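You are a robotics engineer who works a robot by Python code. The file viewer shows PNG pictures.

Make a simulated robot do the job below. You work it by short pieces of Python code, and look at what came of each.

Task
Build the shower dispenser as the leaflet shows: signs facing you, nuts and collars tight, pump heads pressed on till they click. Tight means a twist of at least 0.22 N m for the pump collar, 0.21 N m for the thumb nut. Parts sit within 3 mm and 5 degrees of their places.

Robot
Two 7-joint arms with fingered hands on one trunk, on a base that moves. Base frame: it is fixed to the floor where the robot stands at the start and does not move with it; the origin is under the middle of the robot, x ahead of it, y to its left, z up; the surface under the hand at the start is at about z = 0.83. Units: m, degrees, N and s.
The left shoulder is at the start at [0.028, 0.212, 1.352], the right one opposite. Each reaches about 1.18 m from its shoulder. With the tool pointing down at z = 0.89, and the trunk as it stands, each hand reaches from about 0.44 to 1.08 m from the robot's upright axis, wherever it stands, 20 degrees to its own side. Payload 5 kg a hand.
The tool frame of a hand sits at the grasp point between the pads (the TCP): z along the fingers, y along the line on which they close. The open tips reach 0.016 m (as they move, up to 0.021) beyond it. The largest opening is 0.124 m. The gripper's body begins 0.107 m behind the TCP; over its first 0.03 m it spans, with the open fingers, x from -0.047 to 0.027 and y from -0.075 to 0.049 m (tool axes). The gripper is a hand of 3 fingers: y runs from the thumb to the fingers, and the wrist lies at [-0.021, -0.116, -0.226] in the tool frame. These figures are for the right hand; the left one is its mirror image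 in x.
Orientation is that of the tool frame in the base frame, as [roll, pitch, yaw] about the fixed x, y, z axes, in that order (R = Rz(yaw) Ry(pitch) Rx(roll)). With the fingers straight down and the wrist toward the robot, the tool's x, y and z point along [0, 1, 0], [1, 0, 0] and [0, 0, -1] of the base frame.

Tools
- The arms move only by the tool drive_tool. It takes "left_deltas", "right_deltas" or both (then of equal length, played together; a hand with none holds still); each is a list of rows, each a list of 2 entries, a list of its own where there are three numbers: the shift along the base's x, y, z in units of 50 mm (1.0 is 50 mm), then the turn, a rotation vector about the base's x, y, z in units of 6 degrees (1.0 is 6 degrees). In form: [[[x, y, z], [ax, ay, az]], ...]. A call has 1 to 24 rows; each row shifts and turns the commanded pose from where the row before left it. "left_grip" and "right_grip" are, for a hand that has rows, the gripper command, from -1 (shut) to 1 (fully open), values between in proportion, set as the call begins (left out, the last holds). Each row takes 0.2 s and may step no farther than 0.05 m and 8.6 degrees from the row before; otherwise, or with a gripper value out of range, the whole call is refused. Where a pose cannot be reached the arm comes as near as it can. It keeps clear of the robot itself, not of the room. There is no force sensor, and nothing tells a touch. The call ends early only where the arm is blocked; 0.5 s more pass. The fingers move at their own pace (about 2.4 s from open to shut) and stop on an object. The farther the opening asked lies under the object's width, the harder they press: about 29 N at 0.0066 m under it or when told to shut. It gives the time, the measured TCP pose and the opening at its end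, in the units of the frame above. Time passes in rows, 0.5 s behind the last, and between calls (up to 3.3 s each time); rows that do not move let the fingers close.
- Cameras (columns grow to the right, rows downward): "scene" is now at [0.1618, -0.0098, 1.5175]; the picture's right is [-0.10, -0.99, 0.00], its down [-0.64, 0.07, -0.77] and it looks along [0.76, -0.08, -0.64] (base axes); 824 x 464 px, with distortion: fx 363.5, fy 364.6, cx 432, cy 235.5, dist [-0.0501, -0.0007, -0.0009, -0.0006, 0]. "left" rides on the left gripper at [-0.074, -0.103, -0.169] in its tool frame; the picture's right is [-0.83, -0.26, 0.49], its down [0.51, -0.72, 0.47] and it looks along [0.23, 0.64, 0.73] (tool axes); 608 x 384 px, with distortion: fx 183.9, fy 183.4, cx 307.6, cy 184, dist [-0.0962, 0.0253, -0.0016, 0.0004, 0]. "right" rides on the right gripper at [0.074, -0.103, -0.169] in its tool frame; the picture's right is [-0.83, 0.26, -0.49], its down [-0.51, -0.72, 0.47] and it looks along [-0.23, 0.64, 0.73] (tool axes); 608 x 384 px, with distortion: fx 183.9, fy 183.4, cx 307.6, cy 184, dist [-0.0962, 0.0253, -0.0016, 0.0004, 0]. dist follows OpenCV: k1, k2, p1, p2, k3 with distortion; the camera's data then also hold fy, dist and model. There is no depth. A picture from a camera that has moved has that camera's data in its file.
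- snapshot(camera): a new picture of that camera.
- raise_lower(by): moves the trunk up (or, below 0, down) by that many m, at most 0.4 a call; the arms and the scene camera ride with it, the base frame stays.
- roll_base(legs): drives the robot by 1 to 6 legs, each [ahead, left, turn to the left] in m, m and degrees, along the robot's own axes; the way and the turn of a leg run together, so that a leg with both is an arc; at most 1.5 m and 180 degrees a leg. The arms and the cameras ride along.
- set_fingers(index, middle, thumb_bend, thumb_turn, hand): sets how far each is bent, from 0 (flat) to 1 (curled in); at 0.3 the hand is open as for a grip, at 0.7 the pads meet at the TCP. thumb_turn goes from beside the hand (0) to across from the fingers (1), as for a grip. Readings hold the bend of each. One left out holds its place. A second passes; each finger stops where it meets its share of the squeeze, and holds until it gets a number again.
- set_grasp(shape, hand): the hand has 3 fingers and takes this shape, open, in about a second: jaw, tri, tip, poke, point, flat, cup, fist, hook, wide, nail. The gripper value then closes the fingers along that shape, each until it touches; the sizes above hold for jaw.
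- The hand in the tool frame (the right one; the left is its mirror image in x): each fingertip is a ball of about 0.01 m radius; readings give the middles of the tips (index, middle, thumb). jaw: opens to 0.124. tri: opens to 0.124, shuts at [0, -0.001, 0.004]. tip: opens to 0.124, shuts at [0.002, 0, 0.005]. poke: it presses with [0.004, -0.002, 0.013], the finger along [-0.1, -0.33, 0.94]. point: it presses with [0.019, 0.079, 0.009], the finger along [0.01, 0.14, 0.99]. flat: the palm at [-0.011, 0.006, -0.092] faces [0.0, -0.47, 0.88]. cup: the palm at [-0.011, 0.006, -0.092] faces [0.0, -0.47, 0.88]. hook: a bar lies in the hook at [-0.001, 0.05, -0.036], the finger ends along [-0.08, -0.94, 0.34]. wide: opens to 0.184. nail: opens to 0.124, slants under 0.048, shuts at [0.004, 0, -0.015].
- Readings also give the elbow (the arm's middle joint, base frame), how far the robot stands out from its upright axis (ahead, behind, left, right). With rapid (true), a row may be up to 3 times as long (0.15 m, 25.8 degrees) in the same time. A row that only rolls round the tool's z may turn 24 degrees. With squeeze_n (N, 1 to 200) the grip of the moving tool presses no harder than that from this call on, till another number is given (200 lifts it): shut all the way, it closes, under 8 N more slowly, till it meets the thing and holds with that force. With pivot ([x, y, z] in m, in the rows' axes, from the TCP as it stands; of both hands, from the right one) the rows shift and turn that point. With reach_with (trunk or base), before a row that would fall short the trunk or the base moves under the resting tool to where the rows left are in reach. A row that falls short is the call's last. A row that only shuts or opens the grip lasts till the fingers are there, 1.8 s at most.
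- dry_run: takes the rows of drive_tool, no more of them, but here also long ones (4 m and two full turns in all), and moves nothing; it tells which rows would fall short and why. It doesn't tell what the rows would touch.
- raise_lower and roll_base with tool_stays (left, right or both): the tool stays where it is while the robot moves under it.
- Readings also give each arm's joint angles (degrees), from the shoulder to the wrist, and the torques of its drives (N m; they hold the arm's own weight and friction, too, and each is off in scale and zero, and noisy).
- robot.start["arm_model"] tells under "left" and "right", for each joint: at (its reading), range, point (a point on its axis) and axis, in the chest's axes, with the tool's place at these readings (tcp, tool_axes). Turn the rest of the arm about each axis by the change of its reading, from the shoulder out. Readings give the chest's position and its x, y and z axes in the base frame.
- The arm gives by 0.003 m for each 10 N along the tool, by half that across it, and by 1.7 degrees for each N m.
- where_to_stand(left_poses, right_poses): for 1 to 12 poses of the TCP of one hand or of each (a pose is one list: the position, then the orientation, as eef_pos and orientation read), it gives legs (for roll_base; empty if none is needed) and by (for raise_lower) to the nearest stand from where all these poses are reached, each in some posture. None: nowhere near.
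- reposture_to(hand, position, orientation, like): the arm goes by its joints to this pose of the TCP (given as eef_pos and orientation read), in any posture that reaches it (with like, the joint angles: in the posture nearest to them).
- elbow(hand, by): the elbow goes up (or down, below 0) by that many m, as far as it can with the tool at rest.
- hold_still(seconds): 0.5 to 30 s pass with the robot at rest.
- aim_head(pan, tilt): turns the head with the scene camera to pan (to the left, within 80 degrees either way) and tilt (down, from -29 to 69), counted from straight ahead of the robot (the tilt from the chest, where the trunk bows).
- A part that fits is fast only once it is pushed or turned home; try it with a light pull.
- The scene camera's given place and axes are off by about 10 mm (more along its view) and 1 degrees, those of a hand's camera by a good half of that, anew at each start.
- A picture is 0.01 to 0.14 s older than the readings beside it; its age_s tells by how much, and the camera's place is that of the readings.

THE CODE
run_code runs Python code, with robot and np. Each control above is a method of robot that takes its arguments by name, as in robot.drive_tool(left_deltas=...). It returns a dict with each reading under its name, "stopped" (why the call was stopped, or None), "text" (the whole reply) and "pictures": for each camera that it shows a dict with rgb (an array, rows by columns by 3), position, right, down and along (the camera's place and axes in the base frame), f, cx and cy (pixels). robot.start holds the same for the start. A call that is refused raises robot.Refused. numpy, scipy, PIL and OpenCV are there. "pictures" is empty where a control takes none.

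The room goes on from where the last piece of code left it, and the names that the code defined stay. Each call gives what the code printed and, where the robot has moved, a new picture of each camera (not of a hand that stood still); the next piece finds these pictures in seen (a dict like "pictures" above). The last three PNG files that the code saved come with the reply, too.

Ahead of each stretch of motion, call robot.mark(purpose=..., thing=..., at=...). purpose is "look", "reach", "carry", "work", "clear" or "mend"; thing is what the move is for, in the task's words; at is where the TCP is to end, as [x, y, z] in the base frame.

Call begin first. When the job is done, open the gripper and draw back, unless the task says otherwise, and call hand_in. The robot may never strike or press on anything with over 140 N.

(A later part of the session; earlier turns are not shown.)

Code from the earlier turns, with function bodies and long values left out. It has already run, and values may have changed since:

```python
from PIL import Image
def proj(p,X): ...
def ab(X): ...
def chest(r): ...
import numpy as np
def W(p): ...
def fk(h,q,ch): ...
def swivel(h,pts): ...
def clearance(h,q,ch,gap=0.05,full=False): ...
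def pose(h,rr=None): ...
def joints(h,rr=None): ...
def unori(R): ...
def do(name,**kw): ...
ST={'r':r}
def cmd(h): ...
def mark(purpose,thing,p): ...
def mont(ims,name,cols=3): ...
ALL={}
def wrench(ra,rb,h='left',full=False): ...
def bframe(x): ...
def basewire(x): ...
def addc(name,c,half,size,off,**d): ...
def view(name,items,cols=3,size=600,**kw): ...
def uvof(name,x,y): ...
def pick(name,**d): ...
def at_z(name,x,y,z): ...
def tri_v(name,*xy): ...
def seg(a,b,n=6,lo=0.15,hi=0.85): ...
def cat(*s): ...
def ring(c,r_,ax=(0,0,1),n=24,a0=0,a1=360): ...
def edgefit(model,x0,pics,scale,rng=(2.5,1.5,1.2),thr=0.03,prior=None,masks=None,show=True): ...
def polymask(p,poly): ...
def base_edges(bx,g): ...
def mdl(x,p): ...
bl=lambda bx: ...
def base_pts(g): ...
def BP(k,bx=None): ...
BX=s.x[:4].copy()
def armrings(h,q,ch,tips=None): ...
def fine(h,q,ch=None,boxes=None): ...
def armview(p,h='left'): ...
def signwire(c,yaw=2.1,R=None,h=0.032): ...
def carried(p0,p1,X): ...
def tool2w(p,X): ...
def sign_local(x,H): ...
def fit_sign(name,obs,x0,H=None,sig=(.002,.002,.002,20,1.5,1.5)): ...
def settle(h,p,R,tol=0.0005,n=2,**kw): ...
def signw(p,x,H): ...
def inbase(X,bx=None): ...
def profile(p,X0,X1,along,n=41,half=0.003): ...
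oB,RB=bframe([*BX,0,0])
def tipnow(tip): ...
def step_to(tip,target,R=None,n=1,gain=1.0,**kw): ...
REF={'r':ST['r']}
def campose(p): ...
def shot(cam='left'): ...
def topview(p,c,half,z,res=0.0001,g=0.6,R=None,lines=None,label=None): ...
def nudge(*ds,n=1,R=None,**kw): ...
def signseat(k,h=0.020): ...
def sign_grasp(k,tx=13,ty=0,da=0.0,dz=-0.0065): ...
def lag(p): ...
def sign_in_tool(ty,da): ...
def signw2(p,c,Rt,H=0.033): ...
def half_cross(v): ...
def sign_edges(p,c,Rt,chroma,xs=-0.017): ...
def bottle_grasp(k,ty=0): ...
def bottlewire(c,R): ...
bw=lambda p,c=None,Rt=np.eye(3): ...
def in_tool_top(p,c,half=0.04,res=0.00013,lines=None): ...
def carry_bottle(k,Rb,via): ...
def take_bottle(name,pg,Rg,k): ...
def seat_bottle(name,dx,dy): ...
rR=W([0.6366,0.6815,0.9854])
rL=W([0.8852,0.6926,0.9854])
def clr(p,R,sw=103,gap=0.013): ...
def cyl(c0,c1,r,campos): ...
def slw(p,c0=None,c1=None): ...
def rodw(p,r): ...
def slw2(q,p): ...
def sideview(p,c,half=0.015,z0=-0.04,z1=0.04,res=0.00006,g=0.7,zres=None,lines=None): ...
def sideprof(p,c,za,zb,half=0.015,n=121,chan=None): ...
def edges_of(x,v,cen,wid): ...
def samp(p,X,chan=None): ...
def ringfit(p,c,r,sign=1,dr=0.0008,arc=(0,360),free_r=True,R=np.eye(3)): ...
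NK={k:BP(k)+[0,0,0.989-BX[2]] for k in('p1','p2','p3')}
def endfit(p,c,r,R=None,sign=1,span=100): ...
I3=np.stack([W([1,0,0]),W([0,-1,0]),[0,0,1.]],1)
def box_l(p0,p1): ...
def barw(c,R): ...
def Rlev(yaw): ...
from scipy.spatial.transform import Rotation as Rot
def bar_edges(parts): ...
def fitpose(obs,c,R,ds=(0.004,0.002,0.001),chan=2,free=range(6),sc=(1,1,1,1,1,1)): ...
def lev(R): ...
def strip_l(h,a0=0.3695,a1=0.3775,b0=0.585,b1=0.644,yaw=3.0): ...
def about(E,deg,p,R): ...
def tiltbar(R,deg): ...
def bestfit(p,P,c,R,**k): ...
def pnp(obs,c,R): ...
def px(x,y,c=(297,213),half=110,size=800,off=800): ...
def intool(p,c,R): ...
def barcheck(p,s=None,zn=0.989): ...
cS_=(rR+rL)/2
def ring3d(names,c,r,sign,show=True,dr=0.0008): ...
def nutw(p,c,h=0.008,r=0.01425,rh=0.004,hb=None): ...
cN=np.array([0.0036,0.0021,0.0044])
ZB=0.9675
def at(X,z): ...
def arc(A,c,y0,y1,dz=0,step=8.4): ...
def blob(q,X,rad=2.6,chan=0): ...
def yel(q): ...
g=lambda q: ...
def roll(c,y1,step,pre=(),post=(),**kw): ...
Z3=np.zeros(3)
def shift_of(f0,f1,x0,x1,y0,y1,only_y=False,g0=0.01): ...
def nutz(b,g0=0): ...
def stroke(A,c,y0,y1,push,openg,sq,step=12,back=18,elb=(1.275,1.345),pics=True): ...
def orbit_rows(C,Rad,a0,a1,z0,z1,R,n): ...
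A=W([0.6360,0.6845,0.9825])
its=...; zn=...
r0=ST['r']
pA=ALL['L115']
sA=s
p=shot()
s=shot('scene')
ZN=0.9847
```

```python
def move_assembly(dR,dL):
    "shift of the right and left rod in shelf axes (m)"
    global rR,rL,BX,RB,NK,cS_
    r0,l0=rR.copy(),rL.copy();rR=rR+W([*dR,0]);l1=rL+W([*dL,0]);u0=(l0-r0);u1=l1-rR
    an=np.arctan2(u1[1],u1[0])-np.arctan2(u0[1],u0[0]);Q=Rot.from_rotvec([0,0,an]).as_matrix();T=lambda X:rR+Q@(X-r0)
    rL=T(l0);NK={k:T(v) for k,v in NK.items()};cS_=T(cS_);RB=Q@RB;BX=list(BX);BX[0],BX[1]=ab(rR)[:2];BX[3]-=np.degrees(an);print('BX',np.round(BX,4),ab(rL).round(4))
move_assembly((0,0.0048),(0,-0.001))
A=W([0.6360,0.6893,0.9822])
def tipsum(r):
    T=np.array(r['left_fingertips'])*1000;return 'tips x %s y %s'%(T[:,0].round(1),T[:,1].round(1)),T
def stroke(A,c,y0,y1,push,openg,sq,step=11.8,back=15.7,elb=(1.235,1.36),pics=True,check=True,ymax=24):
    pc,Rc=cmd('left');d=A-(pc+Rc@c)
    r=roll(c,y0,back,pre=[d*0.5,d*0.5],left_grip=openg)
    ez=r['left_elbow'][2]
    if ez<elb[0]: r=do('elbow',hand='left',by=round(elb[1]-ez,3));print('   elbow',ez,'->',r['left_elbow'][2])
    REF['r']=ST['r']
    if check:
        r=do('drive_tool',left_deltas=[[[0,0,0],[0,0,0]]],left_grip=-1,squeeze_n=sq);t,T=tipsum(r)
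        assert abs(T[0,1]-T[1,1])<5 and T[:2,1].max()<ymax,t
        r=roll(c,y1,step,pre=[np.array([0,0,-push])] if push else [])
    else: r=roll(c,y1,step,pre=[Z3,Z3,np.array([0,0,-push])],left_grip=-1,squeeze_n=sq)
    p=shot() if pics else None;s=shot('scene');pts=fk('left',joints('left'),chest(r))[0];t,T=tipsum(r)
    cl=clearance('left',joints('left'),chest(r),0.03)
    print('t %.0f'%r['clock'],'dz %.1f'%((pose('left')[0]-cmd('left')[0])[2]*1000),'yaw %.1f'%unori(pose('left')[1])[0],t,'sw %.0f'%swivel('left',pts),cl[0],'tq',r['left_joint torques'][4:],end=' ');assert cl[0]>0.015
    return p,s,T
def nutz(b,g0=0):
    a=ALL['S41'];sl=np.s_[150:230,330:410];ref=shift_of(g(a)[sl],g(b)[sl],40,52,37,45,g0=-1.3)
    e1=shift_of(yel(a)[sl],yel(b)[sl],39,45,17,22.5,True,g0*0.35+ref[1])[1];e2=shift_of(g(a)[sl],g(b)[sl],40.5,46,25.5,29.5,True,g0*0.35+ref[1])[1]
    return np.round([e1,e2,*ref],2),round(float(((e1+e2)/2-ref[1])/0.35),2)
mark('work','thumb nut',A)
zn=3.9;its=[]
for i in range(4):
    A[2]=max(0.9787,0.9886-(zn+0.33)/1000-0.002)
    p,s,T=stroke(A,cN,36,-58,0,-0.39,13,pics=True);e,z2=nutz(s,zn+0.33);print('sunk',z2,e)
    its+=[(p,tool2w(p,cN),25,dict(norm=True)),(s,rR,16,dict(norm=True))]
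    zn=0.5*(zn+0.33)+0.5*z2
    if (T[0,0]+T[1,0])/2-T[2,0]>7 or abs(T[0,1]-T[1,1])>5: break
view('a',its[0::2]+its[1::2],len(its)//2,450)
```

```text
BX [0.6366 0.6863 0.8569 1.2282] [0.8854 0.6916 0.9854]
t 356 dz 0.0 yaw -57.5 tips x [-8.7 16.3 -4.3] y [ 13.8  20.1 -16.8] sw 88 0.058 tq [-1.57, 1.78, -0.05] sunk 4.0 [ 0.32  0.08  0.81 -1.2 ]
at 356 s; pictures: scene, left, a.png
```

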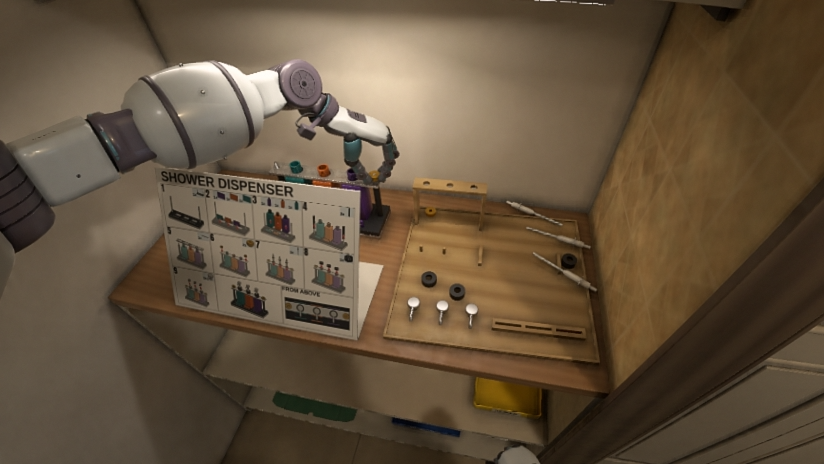

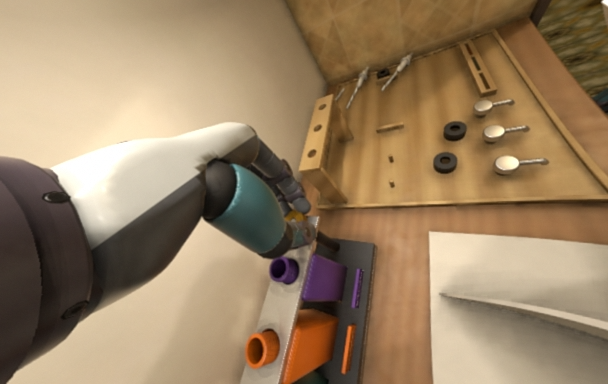

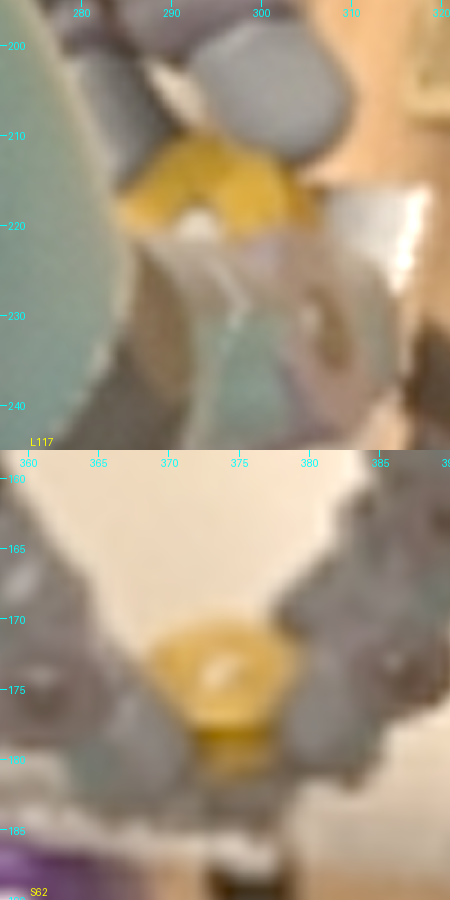

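```python
import inspect
p=shot();s=shot('scene')
Image.fromarray(p['rgb']).resize((1216,768),Image.LANCZOS).save('a.png')
Image.fromarray(s['rgb'][120:330,200:520]).resize((1280,840),Image.LANCZOS).save('b.png')
print(p['name'],s['name'])
print([k for k in ALL.keys()][-30:])
import os;print([f for f in os.listdir('.') if f.endswith('png')])
```

```text
L118 S63
['S48', 'S49', 'L105', 'S50', 'S51', 'L106', 'L107', 'S52', 'L108', 'S53', 'L109', 'S54', 'L110', 'S55', 'L111', 'S56', 'L112', 'S57', 'L113', 'L114', 'S58', 'S59', 'L115', 'S60', 'L116', 'S61', 'L117', 'S62', 'L118', 'S63']
['a.png', 'c.png', 'b.png']
at 356 s; pictures: a.png, b.png
```

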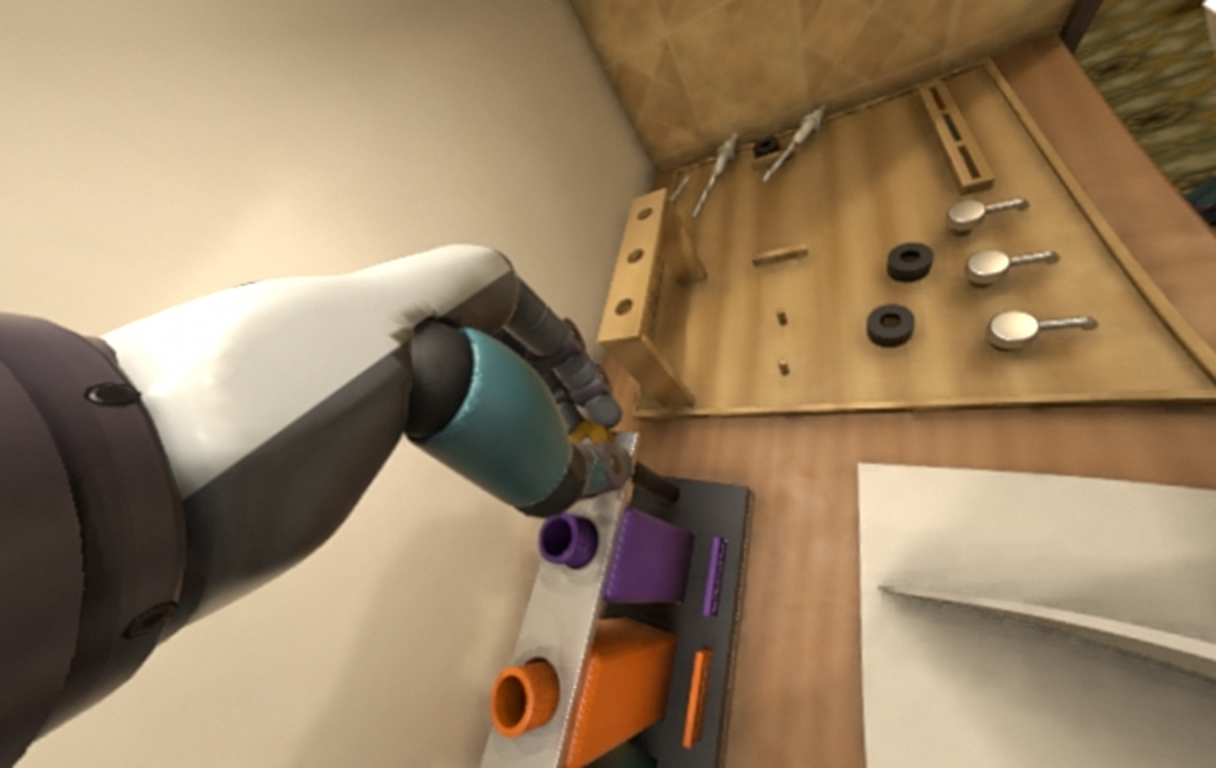

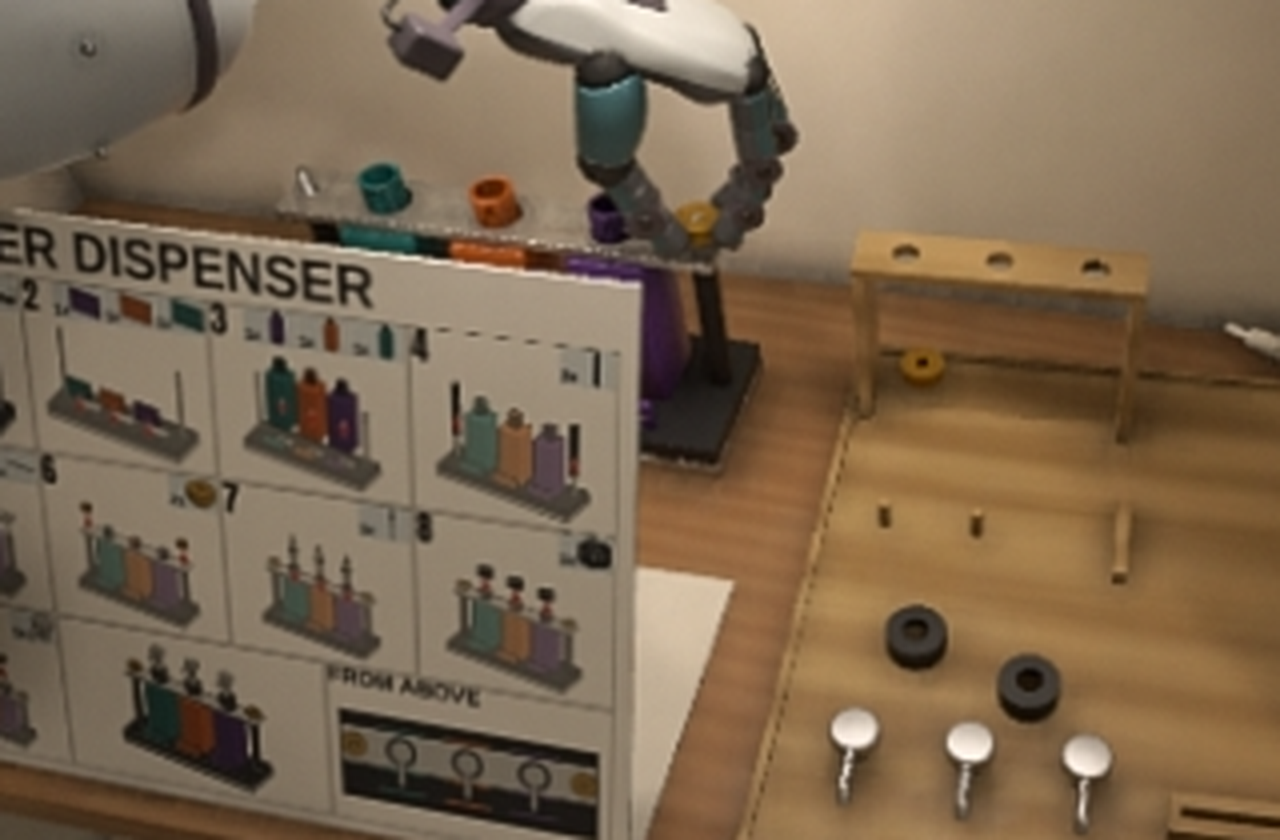

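```python
rc=ST['r']
mark('work','thumb nut',pose('left')[0])
nudge((0,0,0),grip=-0.39)
ro=ST['r'];print(wrench(ro,rc,full=True),wrench(ro,rc),ro['left_joint torques'],rc['left_joint torques'])
print(wrench(REF['r'],rc,full=True))
p=shot();s=shot('scene');print(p['name'],s['name'],nutz(s,4))
Image.fromarray(p['rgb'][170:330,220:400]).resize((1080,960),Image.LANCZOS).save('a.png')
ims=[np.array(Image.fromarray(ALL[k]['rgb'][155:245,330:410]).resize((560,630),Image.LANCZOS)) for k in ['S58',s['name']]]
Image.fromarray(np.hstack(ims)).save('b.png')
```

```text
t 357.4 off cmd mm [0.8 1.7 1.5] F [-4.1  0.5  3. ] gap 0.0395 tq [3.71, 0.64, 0.47, 0.42]
(array([7.1, 6.6, 0.8]), array([-0.35,  0.16,  0.25])) [7.3 8.1 0.5] [40.88, 2.04, 20.98, 3.71, 0.64, 0.47, 0.42] [44.36, 7.79, 22.94, -1.68, -1.57, 1.78, -0.05]
(array([9.7, 8.6, 0.4]), array([-0.01, -2.88, -1.  ]))
L119 S64 (array([ 0.26,  0.15,  0.85, -1.14]), 3.86)
at 357 s; pictures: scene, left, a.png, b.png
```

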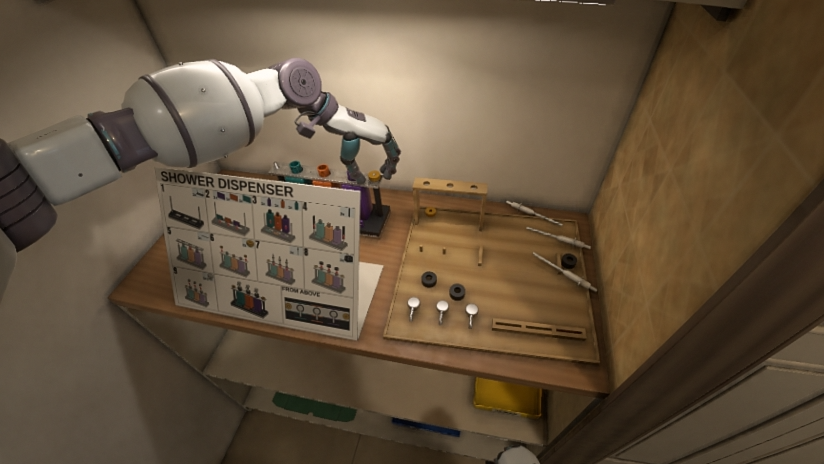

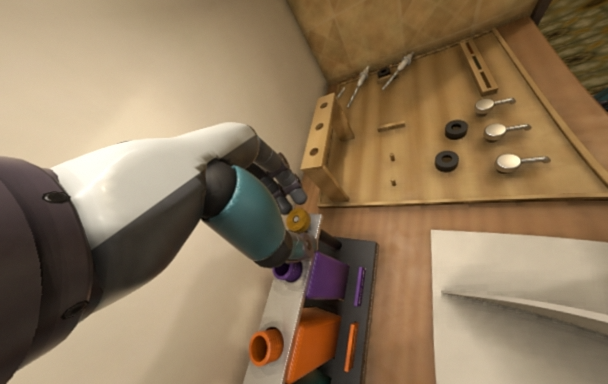

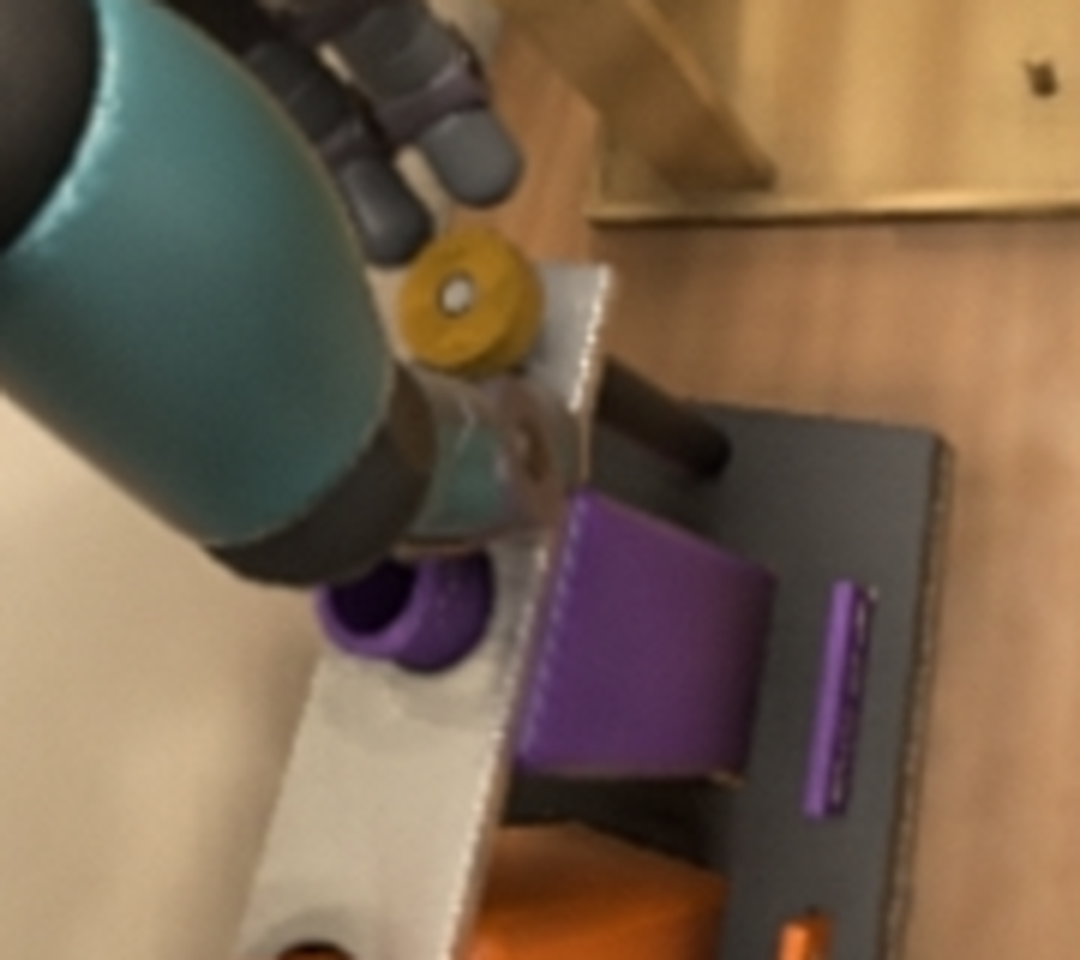

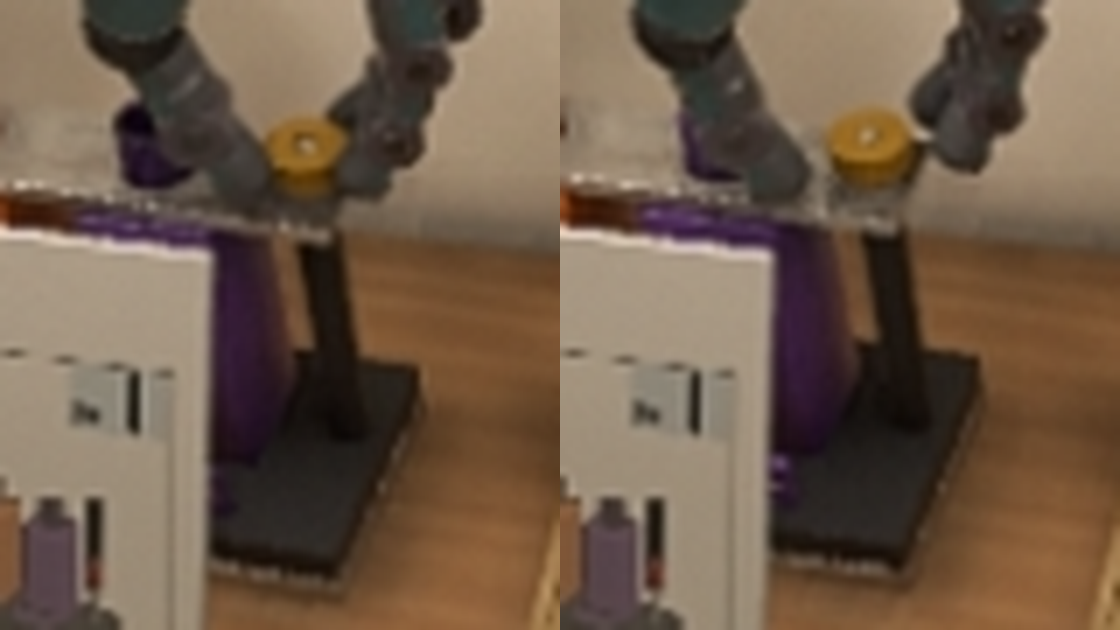

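```python
p=ALL['L119'];print(ab(p['position']))
Image.fromarray(np.hstack([sideview(p,rR,half=0.03,z0=-0.05,z1=0.02,res=0.0001,zres=0.0001),sideview(ALL['S64'],rR,half=0.03,z0=-0.05,z1=0.02,res=0.0001,zres=0.0001)])).save('a.png')
```

```text
[0.6863 0.5609 1.1499]
at 357 s; pictures: a.png
```

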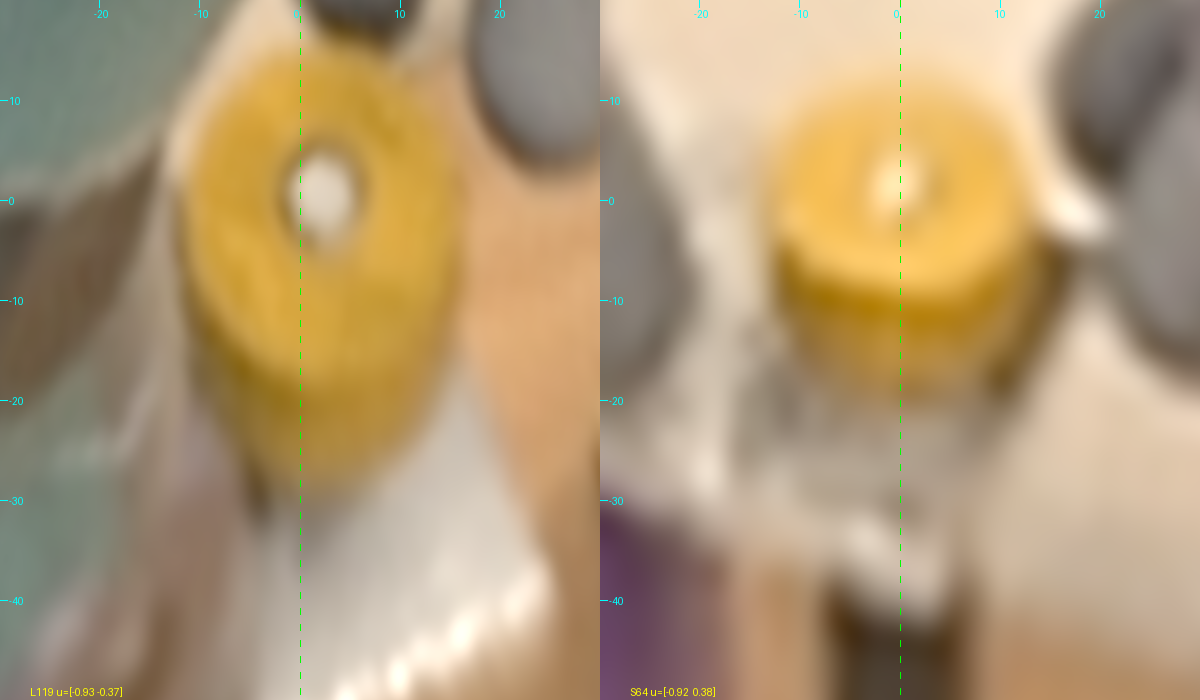

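```python
def circ3(T):
    A_=np.c_[2*T[:,:2],np.ones(3)];x=np.linalg.solve(A_,(T[:,:2]**2).sum(1));return x[:2].round(1),round(float(np.sqrt(x[2]+x[0]**2+x[1]**2)),1)
for k,v in ALL.items():
    if 'tips' in v and 'pose' in v and ((k[0]=='S' and int(k[1:])>=28) or (k[0]=='L' and 82<=int(k[1:])<=100)):
        T=np.array(v['tips'])*1000
        try: c3=circ3(T)
        except: c3=None
        print(k,ab(v['pose'][0]).round(4),np.round(unori(v['pose'][1]),0),T[:,1].round(1),c3)
```

```text
S28 [0.3369 0.5993 0.8504] [-19.  -0.  -0.] [ 25.6  -2.9 -29.8] (array([-19.8,  -2.2]), 32.2)
S29 [0.3479 0.602  0.8844] [-20.  -0.  -2.] [ 65.6  66.6 -71.1] (array([ 7.1, -2.2]), 69.4)
S30 [0.3478 0.6013 0.8863] [-20.   0.  -1.] [ 5.2 12.1 -8.1] (array([5.2, 3.7]), 13.3)
S31 [0.3478 0.6013 0.8863] [-20.   0.  -1.] [ 5.2 12.1 -8.1] (array([5.2, 3.7]), 13.3)
L82 [0.3089 0.5628 0.8545] [-20.   0.  -1.] [ 5.   3.5 -5.7] (array([3.2, 6.5]), 12.6)
S32 [0.3099 0.563  0.855 ] [-20.   0.  -1.] [ 5.   3.5 -5.7] (array([3.2, 6.5]), 12.6)
L83 [0.2998 0.5876 0.8548] [-20.  -0.  -1.] [ 44.1  45.6 -49.5] (array([ 6.1, -1.7]), 48.1)
S33 [0.3016 0.5876 0.8547] [-21.  -0.  -1.] [ 44.1  45.6 -49.5] (array([ 6.1, -1.7]), 48.1)
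L84 [0.329  0.5993 0.8549] [-33.  -1.  -4.] [ 40.   39.9 -40.8] (array([2.9, 0.4]), 41.2)
L85 [0.3329 0.5968 0.8549] [-33.  -1.  -4.] [ 26.9  27.2 -34.4] (array([ 3.9, -2.6]), 32.1)
L86 [0.3325 0.5954 0.873 ] [-33.  -0.  -4.] [ 26.1  25.8 -31.1] (array([ 3.3, -1.4]), 29.9)
L87 [0.3325 0.5954 0.873 ] [-33.  -0.  -4.] [ 26.1  25.8 -31.1] (array([ 3.3, -1.4]), 29.9)
L88 [0.7596 0.6879 1.0017] [-3. -3.  0.] [ 26.1  25.8 -30.7] (array([ 3.3, -1.2]), 29.7)
S34 [0.7596 0.6877 1.0015] [-3. -3.  0.] [ 26.1  25.8 -30.7] (array([ 3.3, -1.2]), 29.7)
L89 [0.7596 0.6874 0.9876] [-4. -3.  0.] [ 26.1  25.8 -30.7] (array([ 3.3, -1.2]), 29.7)
S35 [0.7606 0.6891 0.9876] [-4. -3.  0.] [ 26.1  25.8 -30.7] (array([ 3.3, -1.2]), 29.7)
L90 [0.7389 0.6762 1.0325] [-3. -3. -0.] [ 37.2  37.2 -38.7] (array([3.2, 0.2]), 39.0)
S36 [0.74   0.6744 1.0333] [-4. -3.  0.] [ 37.2  37.2 -38.7] (array([3.2, 0.2]), 39.0)
L91 [0.32   0.4708 0.8782] [-53.  -0.   0.] [ 27.9  28.  -27.8] (array([3.4, 1.4]), 29.4)
L92 [0.3198 0.4732 0.8544] [-53.  -0.   0.] [ 20.3  20.5 -22.7] (array([3.6, 0.5]), 23.3)
L93 [0.3216 0.4722 0.8927] [-53.  -0.   0.] [ 16.8  17.8 -21.7] (array([ 4.3, -0.5]), 21.7)
S37 [0.3215 0.4723 0.8925] [-53.   0.   0.] [ 16.8  17.8 -21.7] (array([ 4.3, -0.5]), 21.7)
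L94 [0.635  0.6829 1.0053] [40.  0. -0.] [ 16.8  17.8 -21.6] (array([ 4.3, -0.4]), 21.6)
S38 [0.6324 0.6836 1.0045] [40.  0. -0.] [ 16.8  17.8 -21.6] (array([ 4.3, -0.4]), 21.6)
L95 [0.6343 0.6838 0.993 ] [40. -0. -0.] [ 18.3  17.8 -20.9] (array([2.9, 0.5]), 21.6)
S39 [0.6333 0.6836 0.9936] [40. -0.  0.] [ 18.3  17.8 -20.9] (array([2.9, 0.5]), 21.6)
L96 [0.6344 0.6843 0.993 ] [40. -0. -0.] [ 17.2  17.4 -21.5] (array([ 3.9, -0.7]), 21.4)
S40 [0.6323 0.6837 0.992 ] [40. -0. -0.] [ 17.2  17.4 -21.5] (array([ 3.9, -0.7]), 21.4)
L97 [0.6335 0.6769 0.9909] [-60.  -0.  -0.] [ 18.6  17.4 -21.1] (array([2.9, 0.1]), 21.3)
S41 [0.6357 0.6784 0.9913] [-60.  -0.  -0.] [ 18.6  17.4 -21.1] (array([2.9, 0.1]), 21.3)
L98 [0.6347 0.6781 0.9904] [-60.  -0.   0.] [ 17.2  17.1 -21.1] (array([ 3.1, -0. ]), 21.3)
S42 [0.6357 0.6786 0.9905] [-60.  -0.   0.] [ 17.2  17.1 -21.1] (array([ 3.1, -0. ]), 21.3)
L99 [0.6336 0.676  0.9896] [-60.  -0.  -0.] [ 18.8  20.3 -19.4] (array([4.4, 1.4]), 21.7)
S43 [0.6358 0.6768 0.9895] [-60.  -0.  -0.] [ 18.8  20.3 -19.4] (array([4.4, 1.4]), 21.7)
L100 [0.6345 0.6781 0.989 ] [-60.  -0.  -0.] [ 18.2  16.9 -21. ] (array([3. , 0.2]), 21.5)
S44 [0.6349 0.6793 0.989 ] [-60.  -0.  -0.] [ 18.2  16.9 -21. ] (array([3. , 0.2]), 21.5)
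S45 [0.6354 0.6793 0.9902] [-60.  -0.   0.] [ 18.2  16.9 -21. ] (array([2.6, 0.4]), 21.6)
S46 [0.6341 0.678  0.9891] [-66.  -1.  -0.] [ 16.4  17.9 -21.1] (array([ 3.9, -0.2]), 21.6)
S47 [0.6344 0.6766 0.9898] [-66.  -0.  -0.] [ 16.3  18.7 -20. ] (array([5.5, 0.3]), 21.3)
S48 [0.6357 0.679  0.9895] [-66.  -1.  -0.] [ 17.6  18.2 -20.1] (array([4.3, 0.4]), 21.5)
S49 [0.6337 0.677  0.9877] [-66.  -0.  -0.] [ 15.5  17.8 -21.4] (array([ 4.6, -1.1]), 21.2)
S50 [0.635  0.678  0.9874] [-66.  -0.   0.] [ 17.   16.6 -21.1] (array([ 2.8, -0.5]), 21.0)
S51 [0.6354 0.6778 0.9885] [-66.  -0.  -0.] [ 18.5  19.5 -19.6] (array([4. , 1.4]), 21.5)
S52 [0.6373 0.6785 0.9878] [-66.  -0.  -0.] [ 28.3  28.9 -30.3] (array([4.7, 0.2]), 30.8)
S53 [0.6335 0.6799 0.9861] [-10.   0.  -0.] [ 46.5  54.4 -66. ] (array([22.8, -6.7]), 61.4)
S54 [0.6335 0.6799 0.9861] [-10.   0.  -0.] [ 46.5  68.2 -76.3] (array([63.7, -6.2]), 89.0)
S55 [0.6314 0.6458 0.9889] [-10.  -0.  -0.] [ 47.4 118.4 -81.4] (array([207. ,  11.4]), 219.4)
S56 [0.6319 0.6465 0.9871] [-10.  -0.  -0.] [ 48.1 118.4 -77.8] (array([249.4,  11. ]), 257.4)
S57 [0.6338 0.6798 0.9877] [-10.   0.  -0.] [ 45.7  47.1 -48.2] (array([ 5.9, -0.3]), 48.3)
S58 [0.6358 0.6772 0.9884] [-65.  -0.  -0.] [ 17.9  18.2 -19.9] (array([3.7, 0.8]), 21.1)
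S59 [0.635  0.6771 0.9868] [-68.  -0.  -0.] [ 17.2  17.9 -21. ] (array([ 4.6, -0.1]), 21.5)
S60 [0.6349 0.6774 0.9864] [-68.  -0.   0.] [ 6.9 33.6 -8.1] (array([19.1,  6. ]), 27.8)
S61 [0.6373 0.6793 0.9879] [-68.  -0.   0.] [ 32.5  30.6 -33.1] (array([1.8, 0.4]), 33.5)
S62 [0.634  0.6797 0.9868] [-58.  -1.  -0.] [ 13.8  20.1 -16.8] (array([7.9, 0.6]), 21.2)
S63 [0.634  0.6797 0.9868] [-58.  -1.  -0.] [ 13.8  20.1 -16.8] (array([7.9, 0.6]), 21.2)
S64 [0.6367 0.6834 0.9883] [-58.  -0.  -0.] [ 28.9  29.3 -30.1] (array([4.7, 0.4]), 31.1)
at 357 s; pictures: none, as the robot has not moved
```

```python
ims=[]
for k in ['S37','S38','S39','S61']:
    q=ALL[k];X=q['pose'][0]+q['pose'][1]@np.array([0.004,0,0.004]) if k!='S61' else rR
    ims.append(sideview(q,X,half=0.025,z0=-0.045,z1=0.025,res=0.000125,zres=0.000125))
nb=W([0.5139,0.7291,0.852])
ims2=[sideview(ALL[k],nb,half=0.025,z0=-0.045,z1=0.025,res=0.000125,zres=0.000125) for k in ['S64','L91','L93']]
q=ALL['L91'];X=ALL['L92']['pose'][0]+ALL['L92']['pose'][1]@np.array([0.004,0,0.003]);ims2.append(sideview(q,X,half=0.025,z0=-0.045,z1=0.025,res=0.000125,zres=0.000125))
Image.fromarray(np.vstack([np.hstack(ims),np.hstack(ims2)])).save('a.png')
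for k,v in ALL.items():
    if k[0]=='L':
        u=proj(v,nb);d=nb-v['position']
        if 5<u[0]<600 and 5<u[1]<380 and np.linalg.norm(d)<0.33 and d@v['along']>0.3*np.linalg.norm(d): print(k,u.round(0),round(np.linalg.norm(d),2),round(np.degrees(np.arcsin(-d[2]/np.linalg.norm(d)))),end=' | ')
```

```text
L12 [375. 175.] 0.32 58 | L17 [385. 106.] 0.29 50 | L18 [387. 103.] 0.29 50 | L19 [387. 103.] 0.29 50 | L20 [386. 104.] 0.29 50 | L21 [385. 102.] 0.29 49 | L22 [385. 101.] 0.28 49 | L23 [389. 122.] 0.32 55 | L52 [314. 162.] 0.32 43 | L53 [314. 162.] 0.32 43 | L56 [371. 166.] 0.3 53 | L94 [425. 237.] 0.33 76 | L95 [425. 235.] 0.31 75 | L96 [425. 236.] 0.31 75 |
at 357 s; pictures: a.png
```

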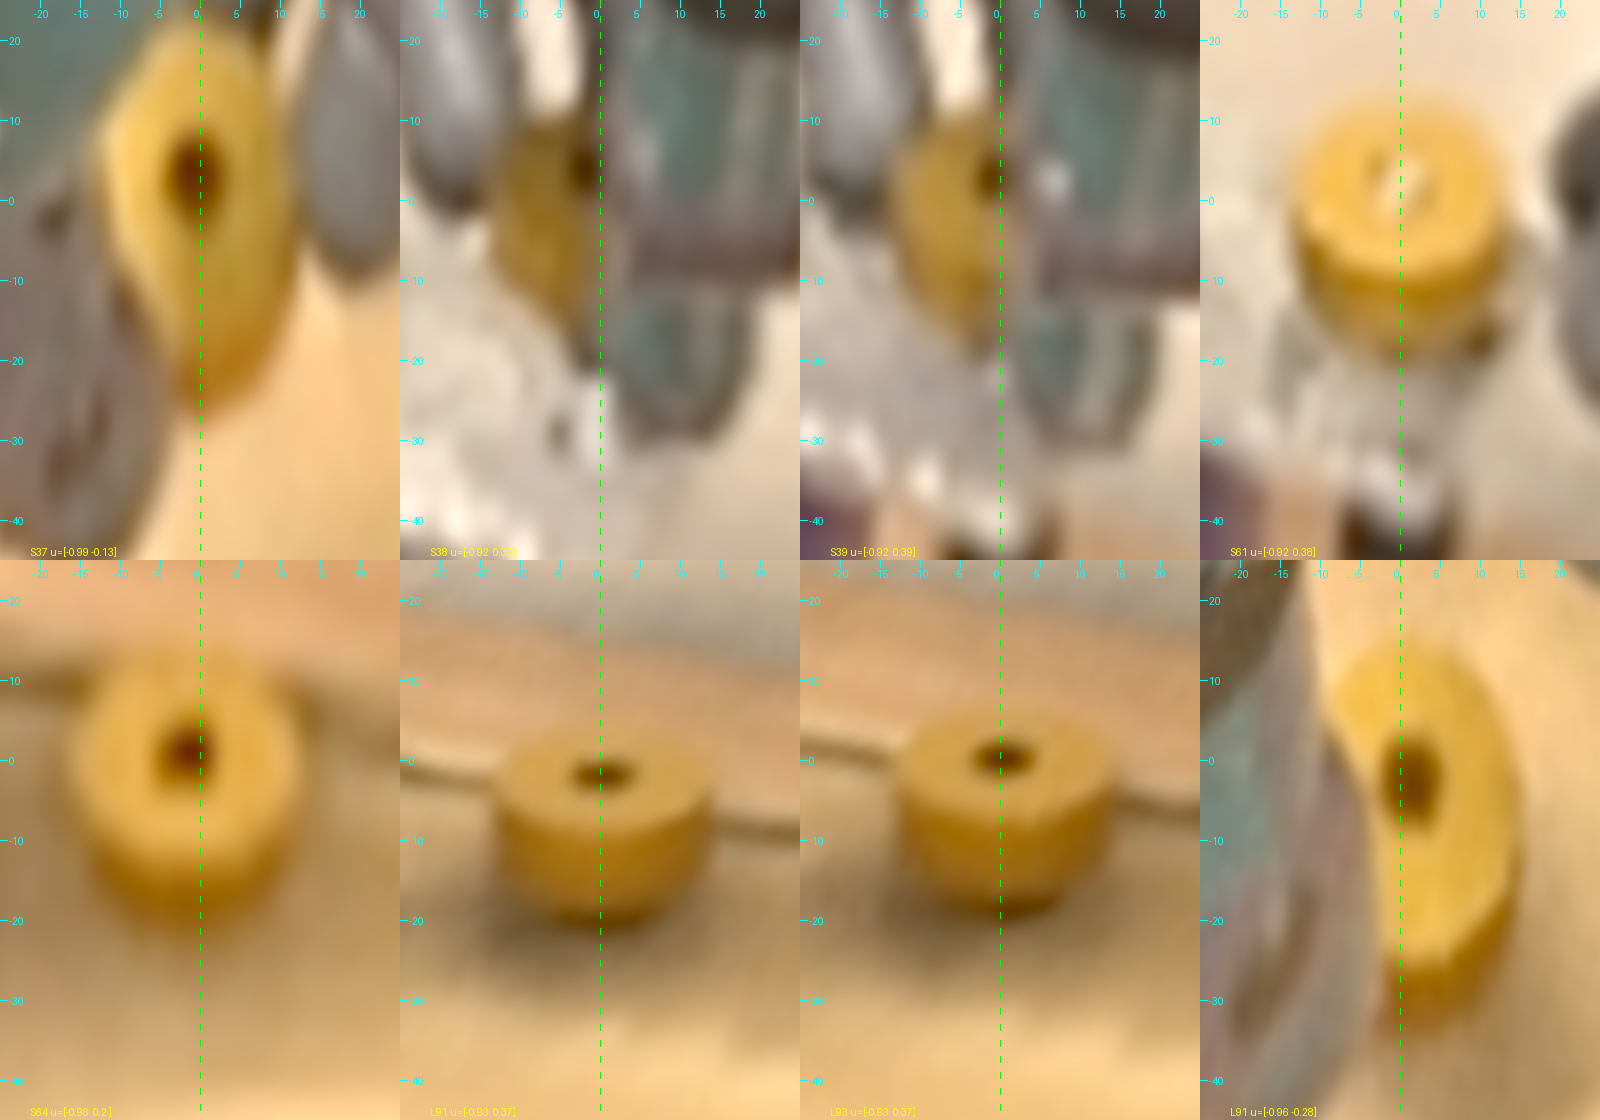

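```python
for k in ['L110','L111','L112','L113','L114','L115','L116','L117','L119']:
    q=ALL[k];T=np.array(q['tips'])*1000
    c,r_,sc=ringfit(q,at(rR,0.985),0.0035,sign=-1,dr=0.0009)
    n1,r1,s1=ringfit(q,NK['p2'],0.0088,sign=1)
    print(k,round(unori(q['pose'][1])[0]),'rod',ab(c).round(4),round(r_*1000,1),round(sc,2),'tool',(q['pose'][1].T@(c-q['pose'][0])*1000).round(1),'neck2 d',(ab(n1-NK['p2'])*1000).round(1),round(s1,2),'tips x',T[:,0].round(1),circ3(T), 'pose-cmd',(ab(q['pose'][0]-q['cmd'][0])*1000).round(1))
print(ab(A),cN,ab(cmd('left')[0]))
print([np.array(ALL[k]['tips'])[2,0]*1000 for k in ['S41','S42','S44','S46','S48','S50','S58','S59','S52','S61','S64']])
sl=np.s_[150:240,270:410]
a_,b_=ALL['S61'],ALL['S64']
print('rod/base',shift_of(g(a_)[sl],g(b_)[sl],100,122,55,88),'leaflet',shift_of(g(a_)[sl],g(b_)[sl],30,80,48,80),'teal',shift_of(g(a_)[sl],g(b_)[sl],15,35,8,25))
```

```text
L110 -10 rod [0.6346 0.6822 0.985 ] 2.6 0.49 tool [10.5 35.6  3. ] neck2 d [-2.3 -3.5  0. ] 0.53 tips x [-9.4 15.5  8.2] (array([207. ,  11.4]), 219.4) pose-cmd [-1.1 -2.3  0.4]
L111 -10 rod [0.6349 0.6825 0.985 ] 2.6 0.48 tool [10.  34.6  0.9] neck2 d [-1.8 -3.   0. ] 0.56 tips x [-5.3 15.5  7.8] (array([249.4,  11. ]), 257.4) pose-cmd [-1.9 -0.6  0.2]
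L112 -10 rod [0.6337 0.6823 0.985 ] 2.8 0.63 tool [2.2 1.7 1.4] neck2 d [-3.8 -3.3  0. ] 0.56 tips x [-8.7 15.   0.1] (array([ 5.9, -0.3]), 48.3) pose-cmd [-1.  -1.6 -0.5]
L113 -10 rod [0.6347 0.6775 0.985 ] 6.3 0.21 tool [ 2.7 -3.3  1.1] neck2 d [-3.6 -3.4  0. ] 0.59 tips x [-8.7 15.7 -0.3] (array([3.7, 0.8]), 21.2) pose-cmd [-1.3 -1.5 -0.8]
L114 -65 rod [0.6336 0.68   0.985 ] 2.9 0.59 tool [3.1 1.8 1.9] neck2 d [-2.  -5.1  0. ] 0.9 tips x [-8.7 15.7 -0.6] (array([3.7, 0.8]), 21.1) pose-cmd [-2.5 -3.9  0. ]
L115 -68 rod [0.6357 0.6902 0.985 ] 2.8 0.24 tool [16.7  3.4  1.4] neck2 d [-2.  -1.5  0. ] 0.88 tips x [-8.7 16.3 -4.9] (array([19.1,  6. ]), 27.8) pose-cmd [-4.  -7.   0.3]
L116 -68 rod [0.6335 0.6848 0.985 ] 2.8 0.55 tool [7.5 4.  1.4] neck2 d [-2.2 -3.3  0. ] 0.94 tips x [-7.9 16.3 -0.3] (array([1.8, 0.4]), 33.5) pose-cmd [-2.2 -3.9  0.4]
L117 -58 rod [0.6362 0.6855 0.985 ] 4.7 0.36 tool [8.  0.6 2.1] neck2 d [-1.4 -2.7  0. ] 0.86 tips x [-8.7 16.3 -4.3] (array([7.9, 0.6]), 21.2) pose-cmd [-3.4 -6.6  0.3]
L119 -57 rod [0.6343 0.6864 0.985 ] 2.9 0.6 tool [2.9 3.  3. ] neck2 d [-1.  -1.8  0. ] 0.84 tips x [-7.7 16.2 -1.2] (array([4.7, 0.4]), 31.1) pose-cmd [-0.6 -2.8  1.2]
[0.636  0.6893 0.9824] [0.0036 0.0021 0.0044] [0.6359 0.6851 0.9868]
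[np.float64(0.2), np.float64(-0.2), np.float64(-0.5), np.float64(-1.4), np.float64(-2.3), np.float64(-1.6), np.float64(-0.6), np.float64(-0.3), np.float64(0.6), np.float64(-0.3), np.float64(-1.2)]
rod/base [ 0.2001 -0.0662] leaflet [0.343  0.0119] teal [0.2653 0.1052]
at 357 s; pictures: none, as the robot has not moved
```

```python
mark('work','thumb nut',A)
cF=np.array([0.0026,0.0015,0.0044])
pc,Rc=cmd('left');d=A-(pc+Rc@cF)
r=roll(cF,14,15.7,pre=[d],left_grip=-0.39)
REF['r']=ST['r'];print(r['left_elbow'])
r=do('drive_tool',left_deltas=[[[0,0,0],[0,0,0]]],left_grip=-1,squeeze_n=26);t,T=tipsum(r);print(t,circ3(T),wrench(REF['r'],r),r['left_joint torques'][4:]);r1=r
assert abs(T[0,1]-T[1,1])<5 and T[:2,1].max()<23
r=roll(cF,-6,7);t,T=tipsum(r);print(t,circ3(T),wrench(REF['r'],r),wrench(r1,r,full=True),r['left_joint torques'][4:],unori(pose('left')[1]),(ab(pose('left')[0]-cmd('left')[0])*1000).round(1))
```

```text
[0.9042, 0.3128, 1.2482]
tips x [-9.4 15.   0.1] y [ 17.3  22.9 -20.1] (array([7.1, 1.6]), 22.8) [2.3 4.6 0.8] [-2.34, 0.02, 0.36]
Traceback (most recent call last):
  File "code173", line 7, in <module>
    assert abs(T[0,1]-T[1,1])<5 and T[:2,1].max()<23
           ^^^^^^^^^^^^^^^^^^^^^^^^^^^^^^^^^^^^^^^^^
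AssertionError
at 361 s; pictures: scene, left
```

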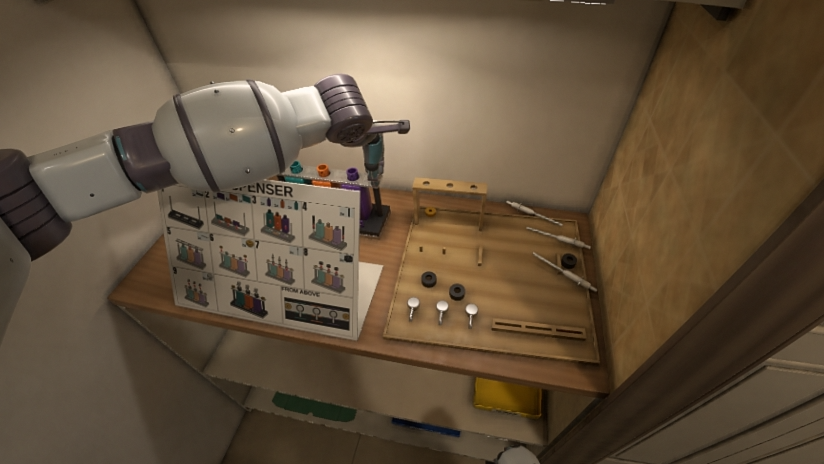

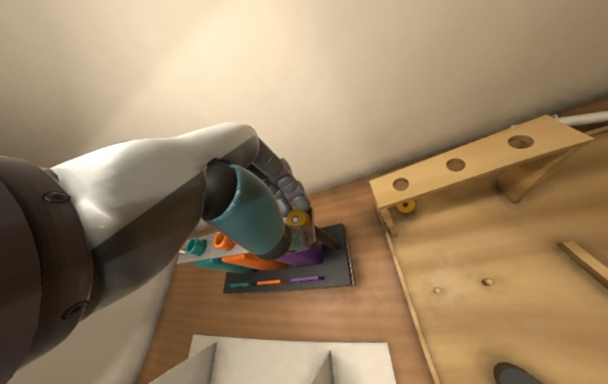

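```python
q=shot();c,r_,sc=ringfit(q,at(rR,0.985),0.0035,sign=-1,dr=0.0009)
print(q['name'],'rod',ab(c).round(4),round(r_*1000,1),round(sc,2),'tool',(q['pose'][1].T@(c-q['pose'][0])*1000).round(1),(ab(q['pose'][0]-q['cmd'][0])*1000).round(1))
r=robot.snapshot(camera='left');print({k:r[k] for k in r if 'left_f' in k or k=='clock' or 'bend' in k})
print(ST['r']['left_bend'],ST['r']['left_finger_gap'])
Image.fromarray(q['rgb'][150:280,230:360]).resize((910,910),Image.LANCZOS).save('a.png')
```

```text
L120 rod [0.6378 0.6874 0.985 ] 2.9 0.63 tool [3.5 2.4 1.8] [ 0.7 -2.5  0.1]
{}
[0.65, 0.62, 0.63, 1.0] 0.0236
at 361 s; pictures: a.png
```

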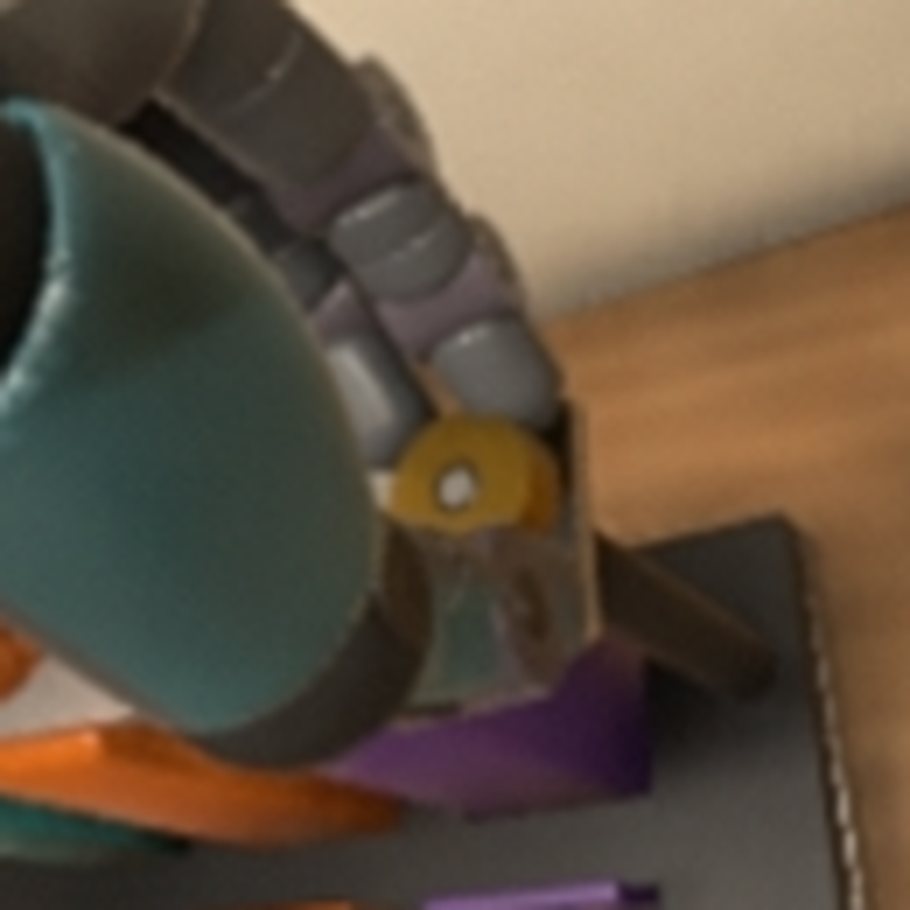

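```python
r=roll(cF,-6,7);t,T=tipsum(r);print(t,circ3(T),wrench(REF['r'],r),wrench(r1,r,full=True),r['left_joint torques'][4:],unori(pose('left')[1]),(ab(pose('left')[0]-cmd('left')[0])*1000).round(1))
q=shot();s=shot('scene');c,r_,sc=ringfit(q,at(rR,0.985),0.0035,sign=-1,dr=0.0009)
print(q['name'],'rod',ab(c).round(4),round(r_*1000,1),round(sc,2),'tool',(q['pose'][1].T@(c-q['pose'][0])*1000).round(1))
a_,b_=ALL['S64'],s
print('rod/base',shift_of(g(a_)[sl],g(b_)[sl],100,122,65,88),'leaflet',shift_of(g(a_)[sl],g(b_)[sl],30,80,58,85))
Image.fromarray(np.hstack([np.array(Image.fromarray(x['rgb'][170:260,250:340]).resize((720,720),Image.LANCZOS)) for x in (ALL['L120'],q)])).save('a.png')
```

```text
tips x [-9.1 15.2 -5.5] y [ 11.2  22.3 -13.5] (array([10.1,  1.4]), 21.5) [12.2  4.9  1.8] (array([13.2,  0. ,  1.9]), array([ 0.26, -0.99, -0.64])) [-3.65, -1.63, -0.11] [-5.7998 -0.1     0.1   ] [-6.9 -2.4  0.2]
L121 rod [0.6347 0.6897 0.985 ] 4.1 0.25 tool [7.9 4.3 1.1]
rod/base [-0.6708  0.1121] leaflet [-0.8468  0.0196]
at 362 s; pictures: scene, left, a.png
```

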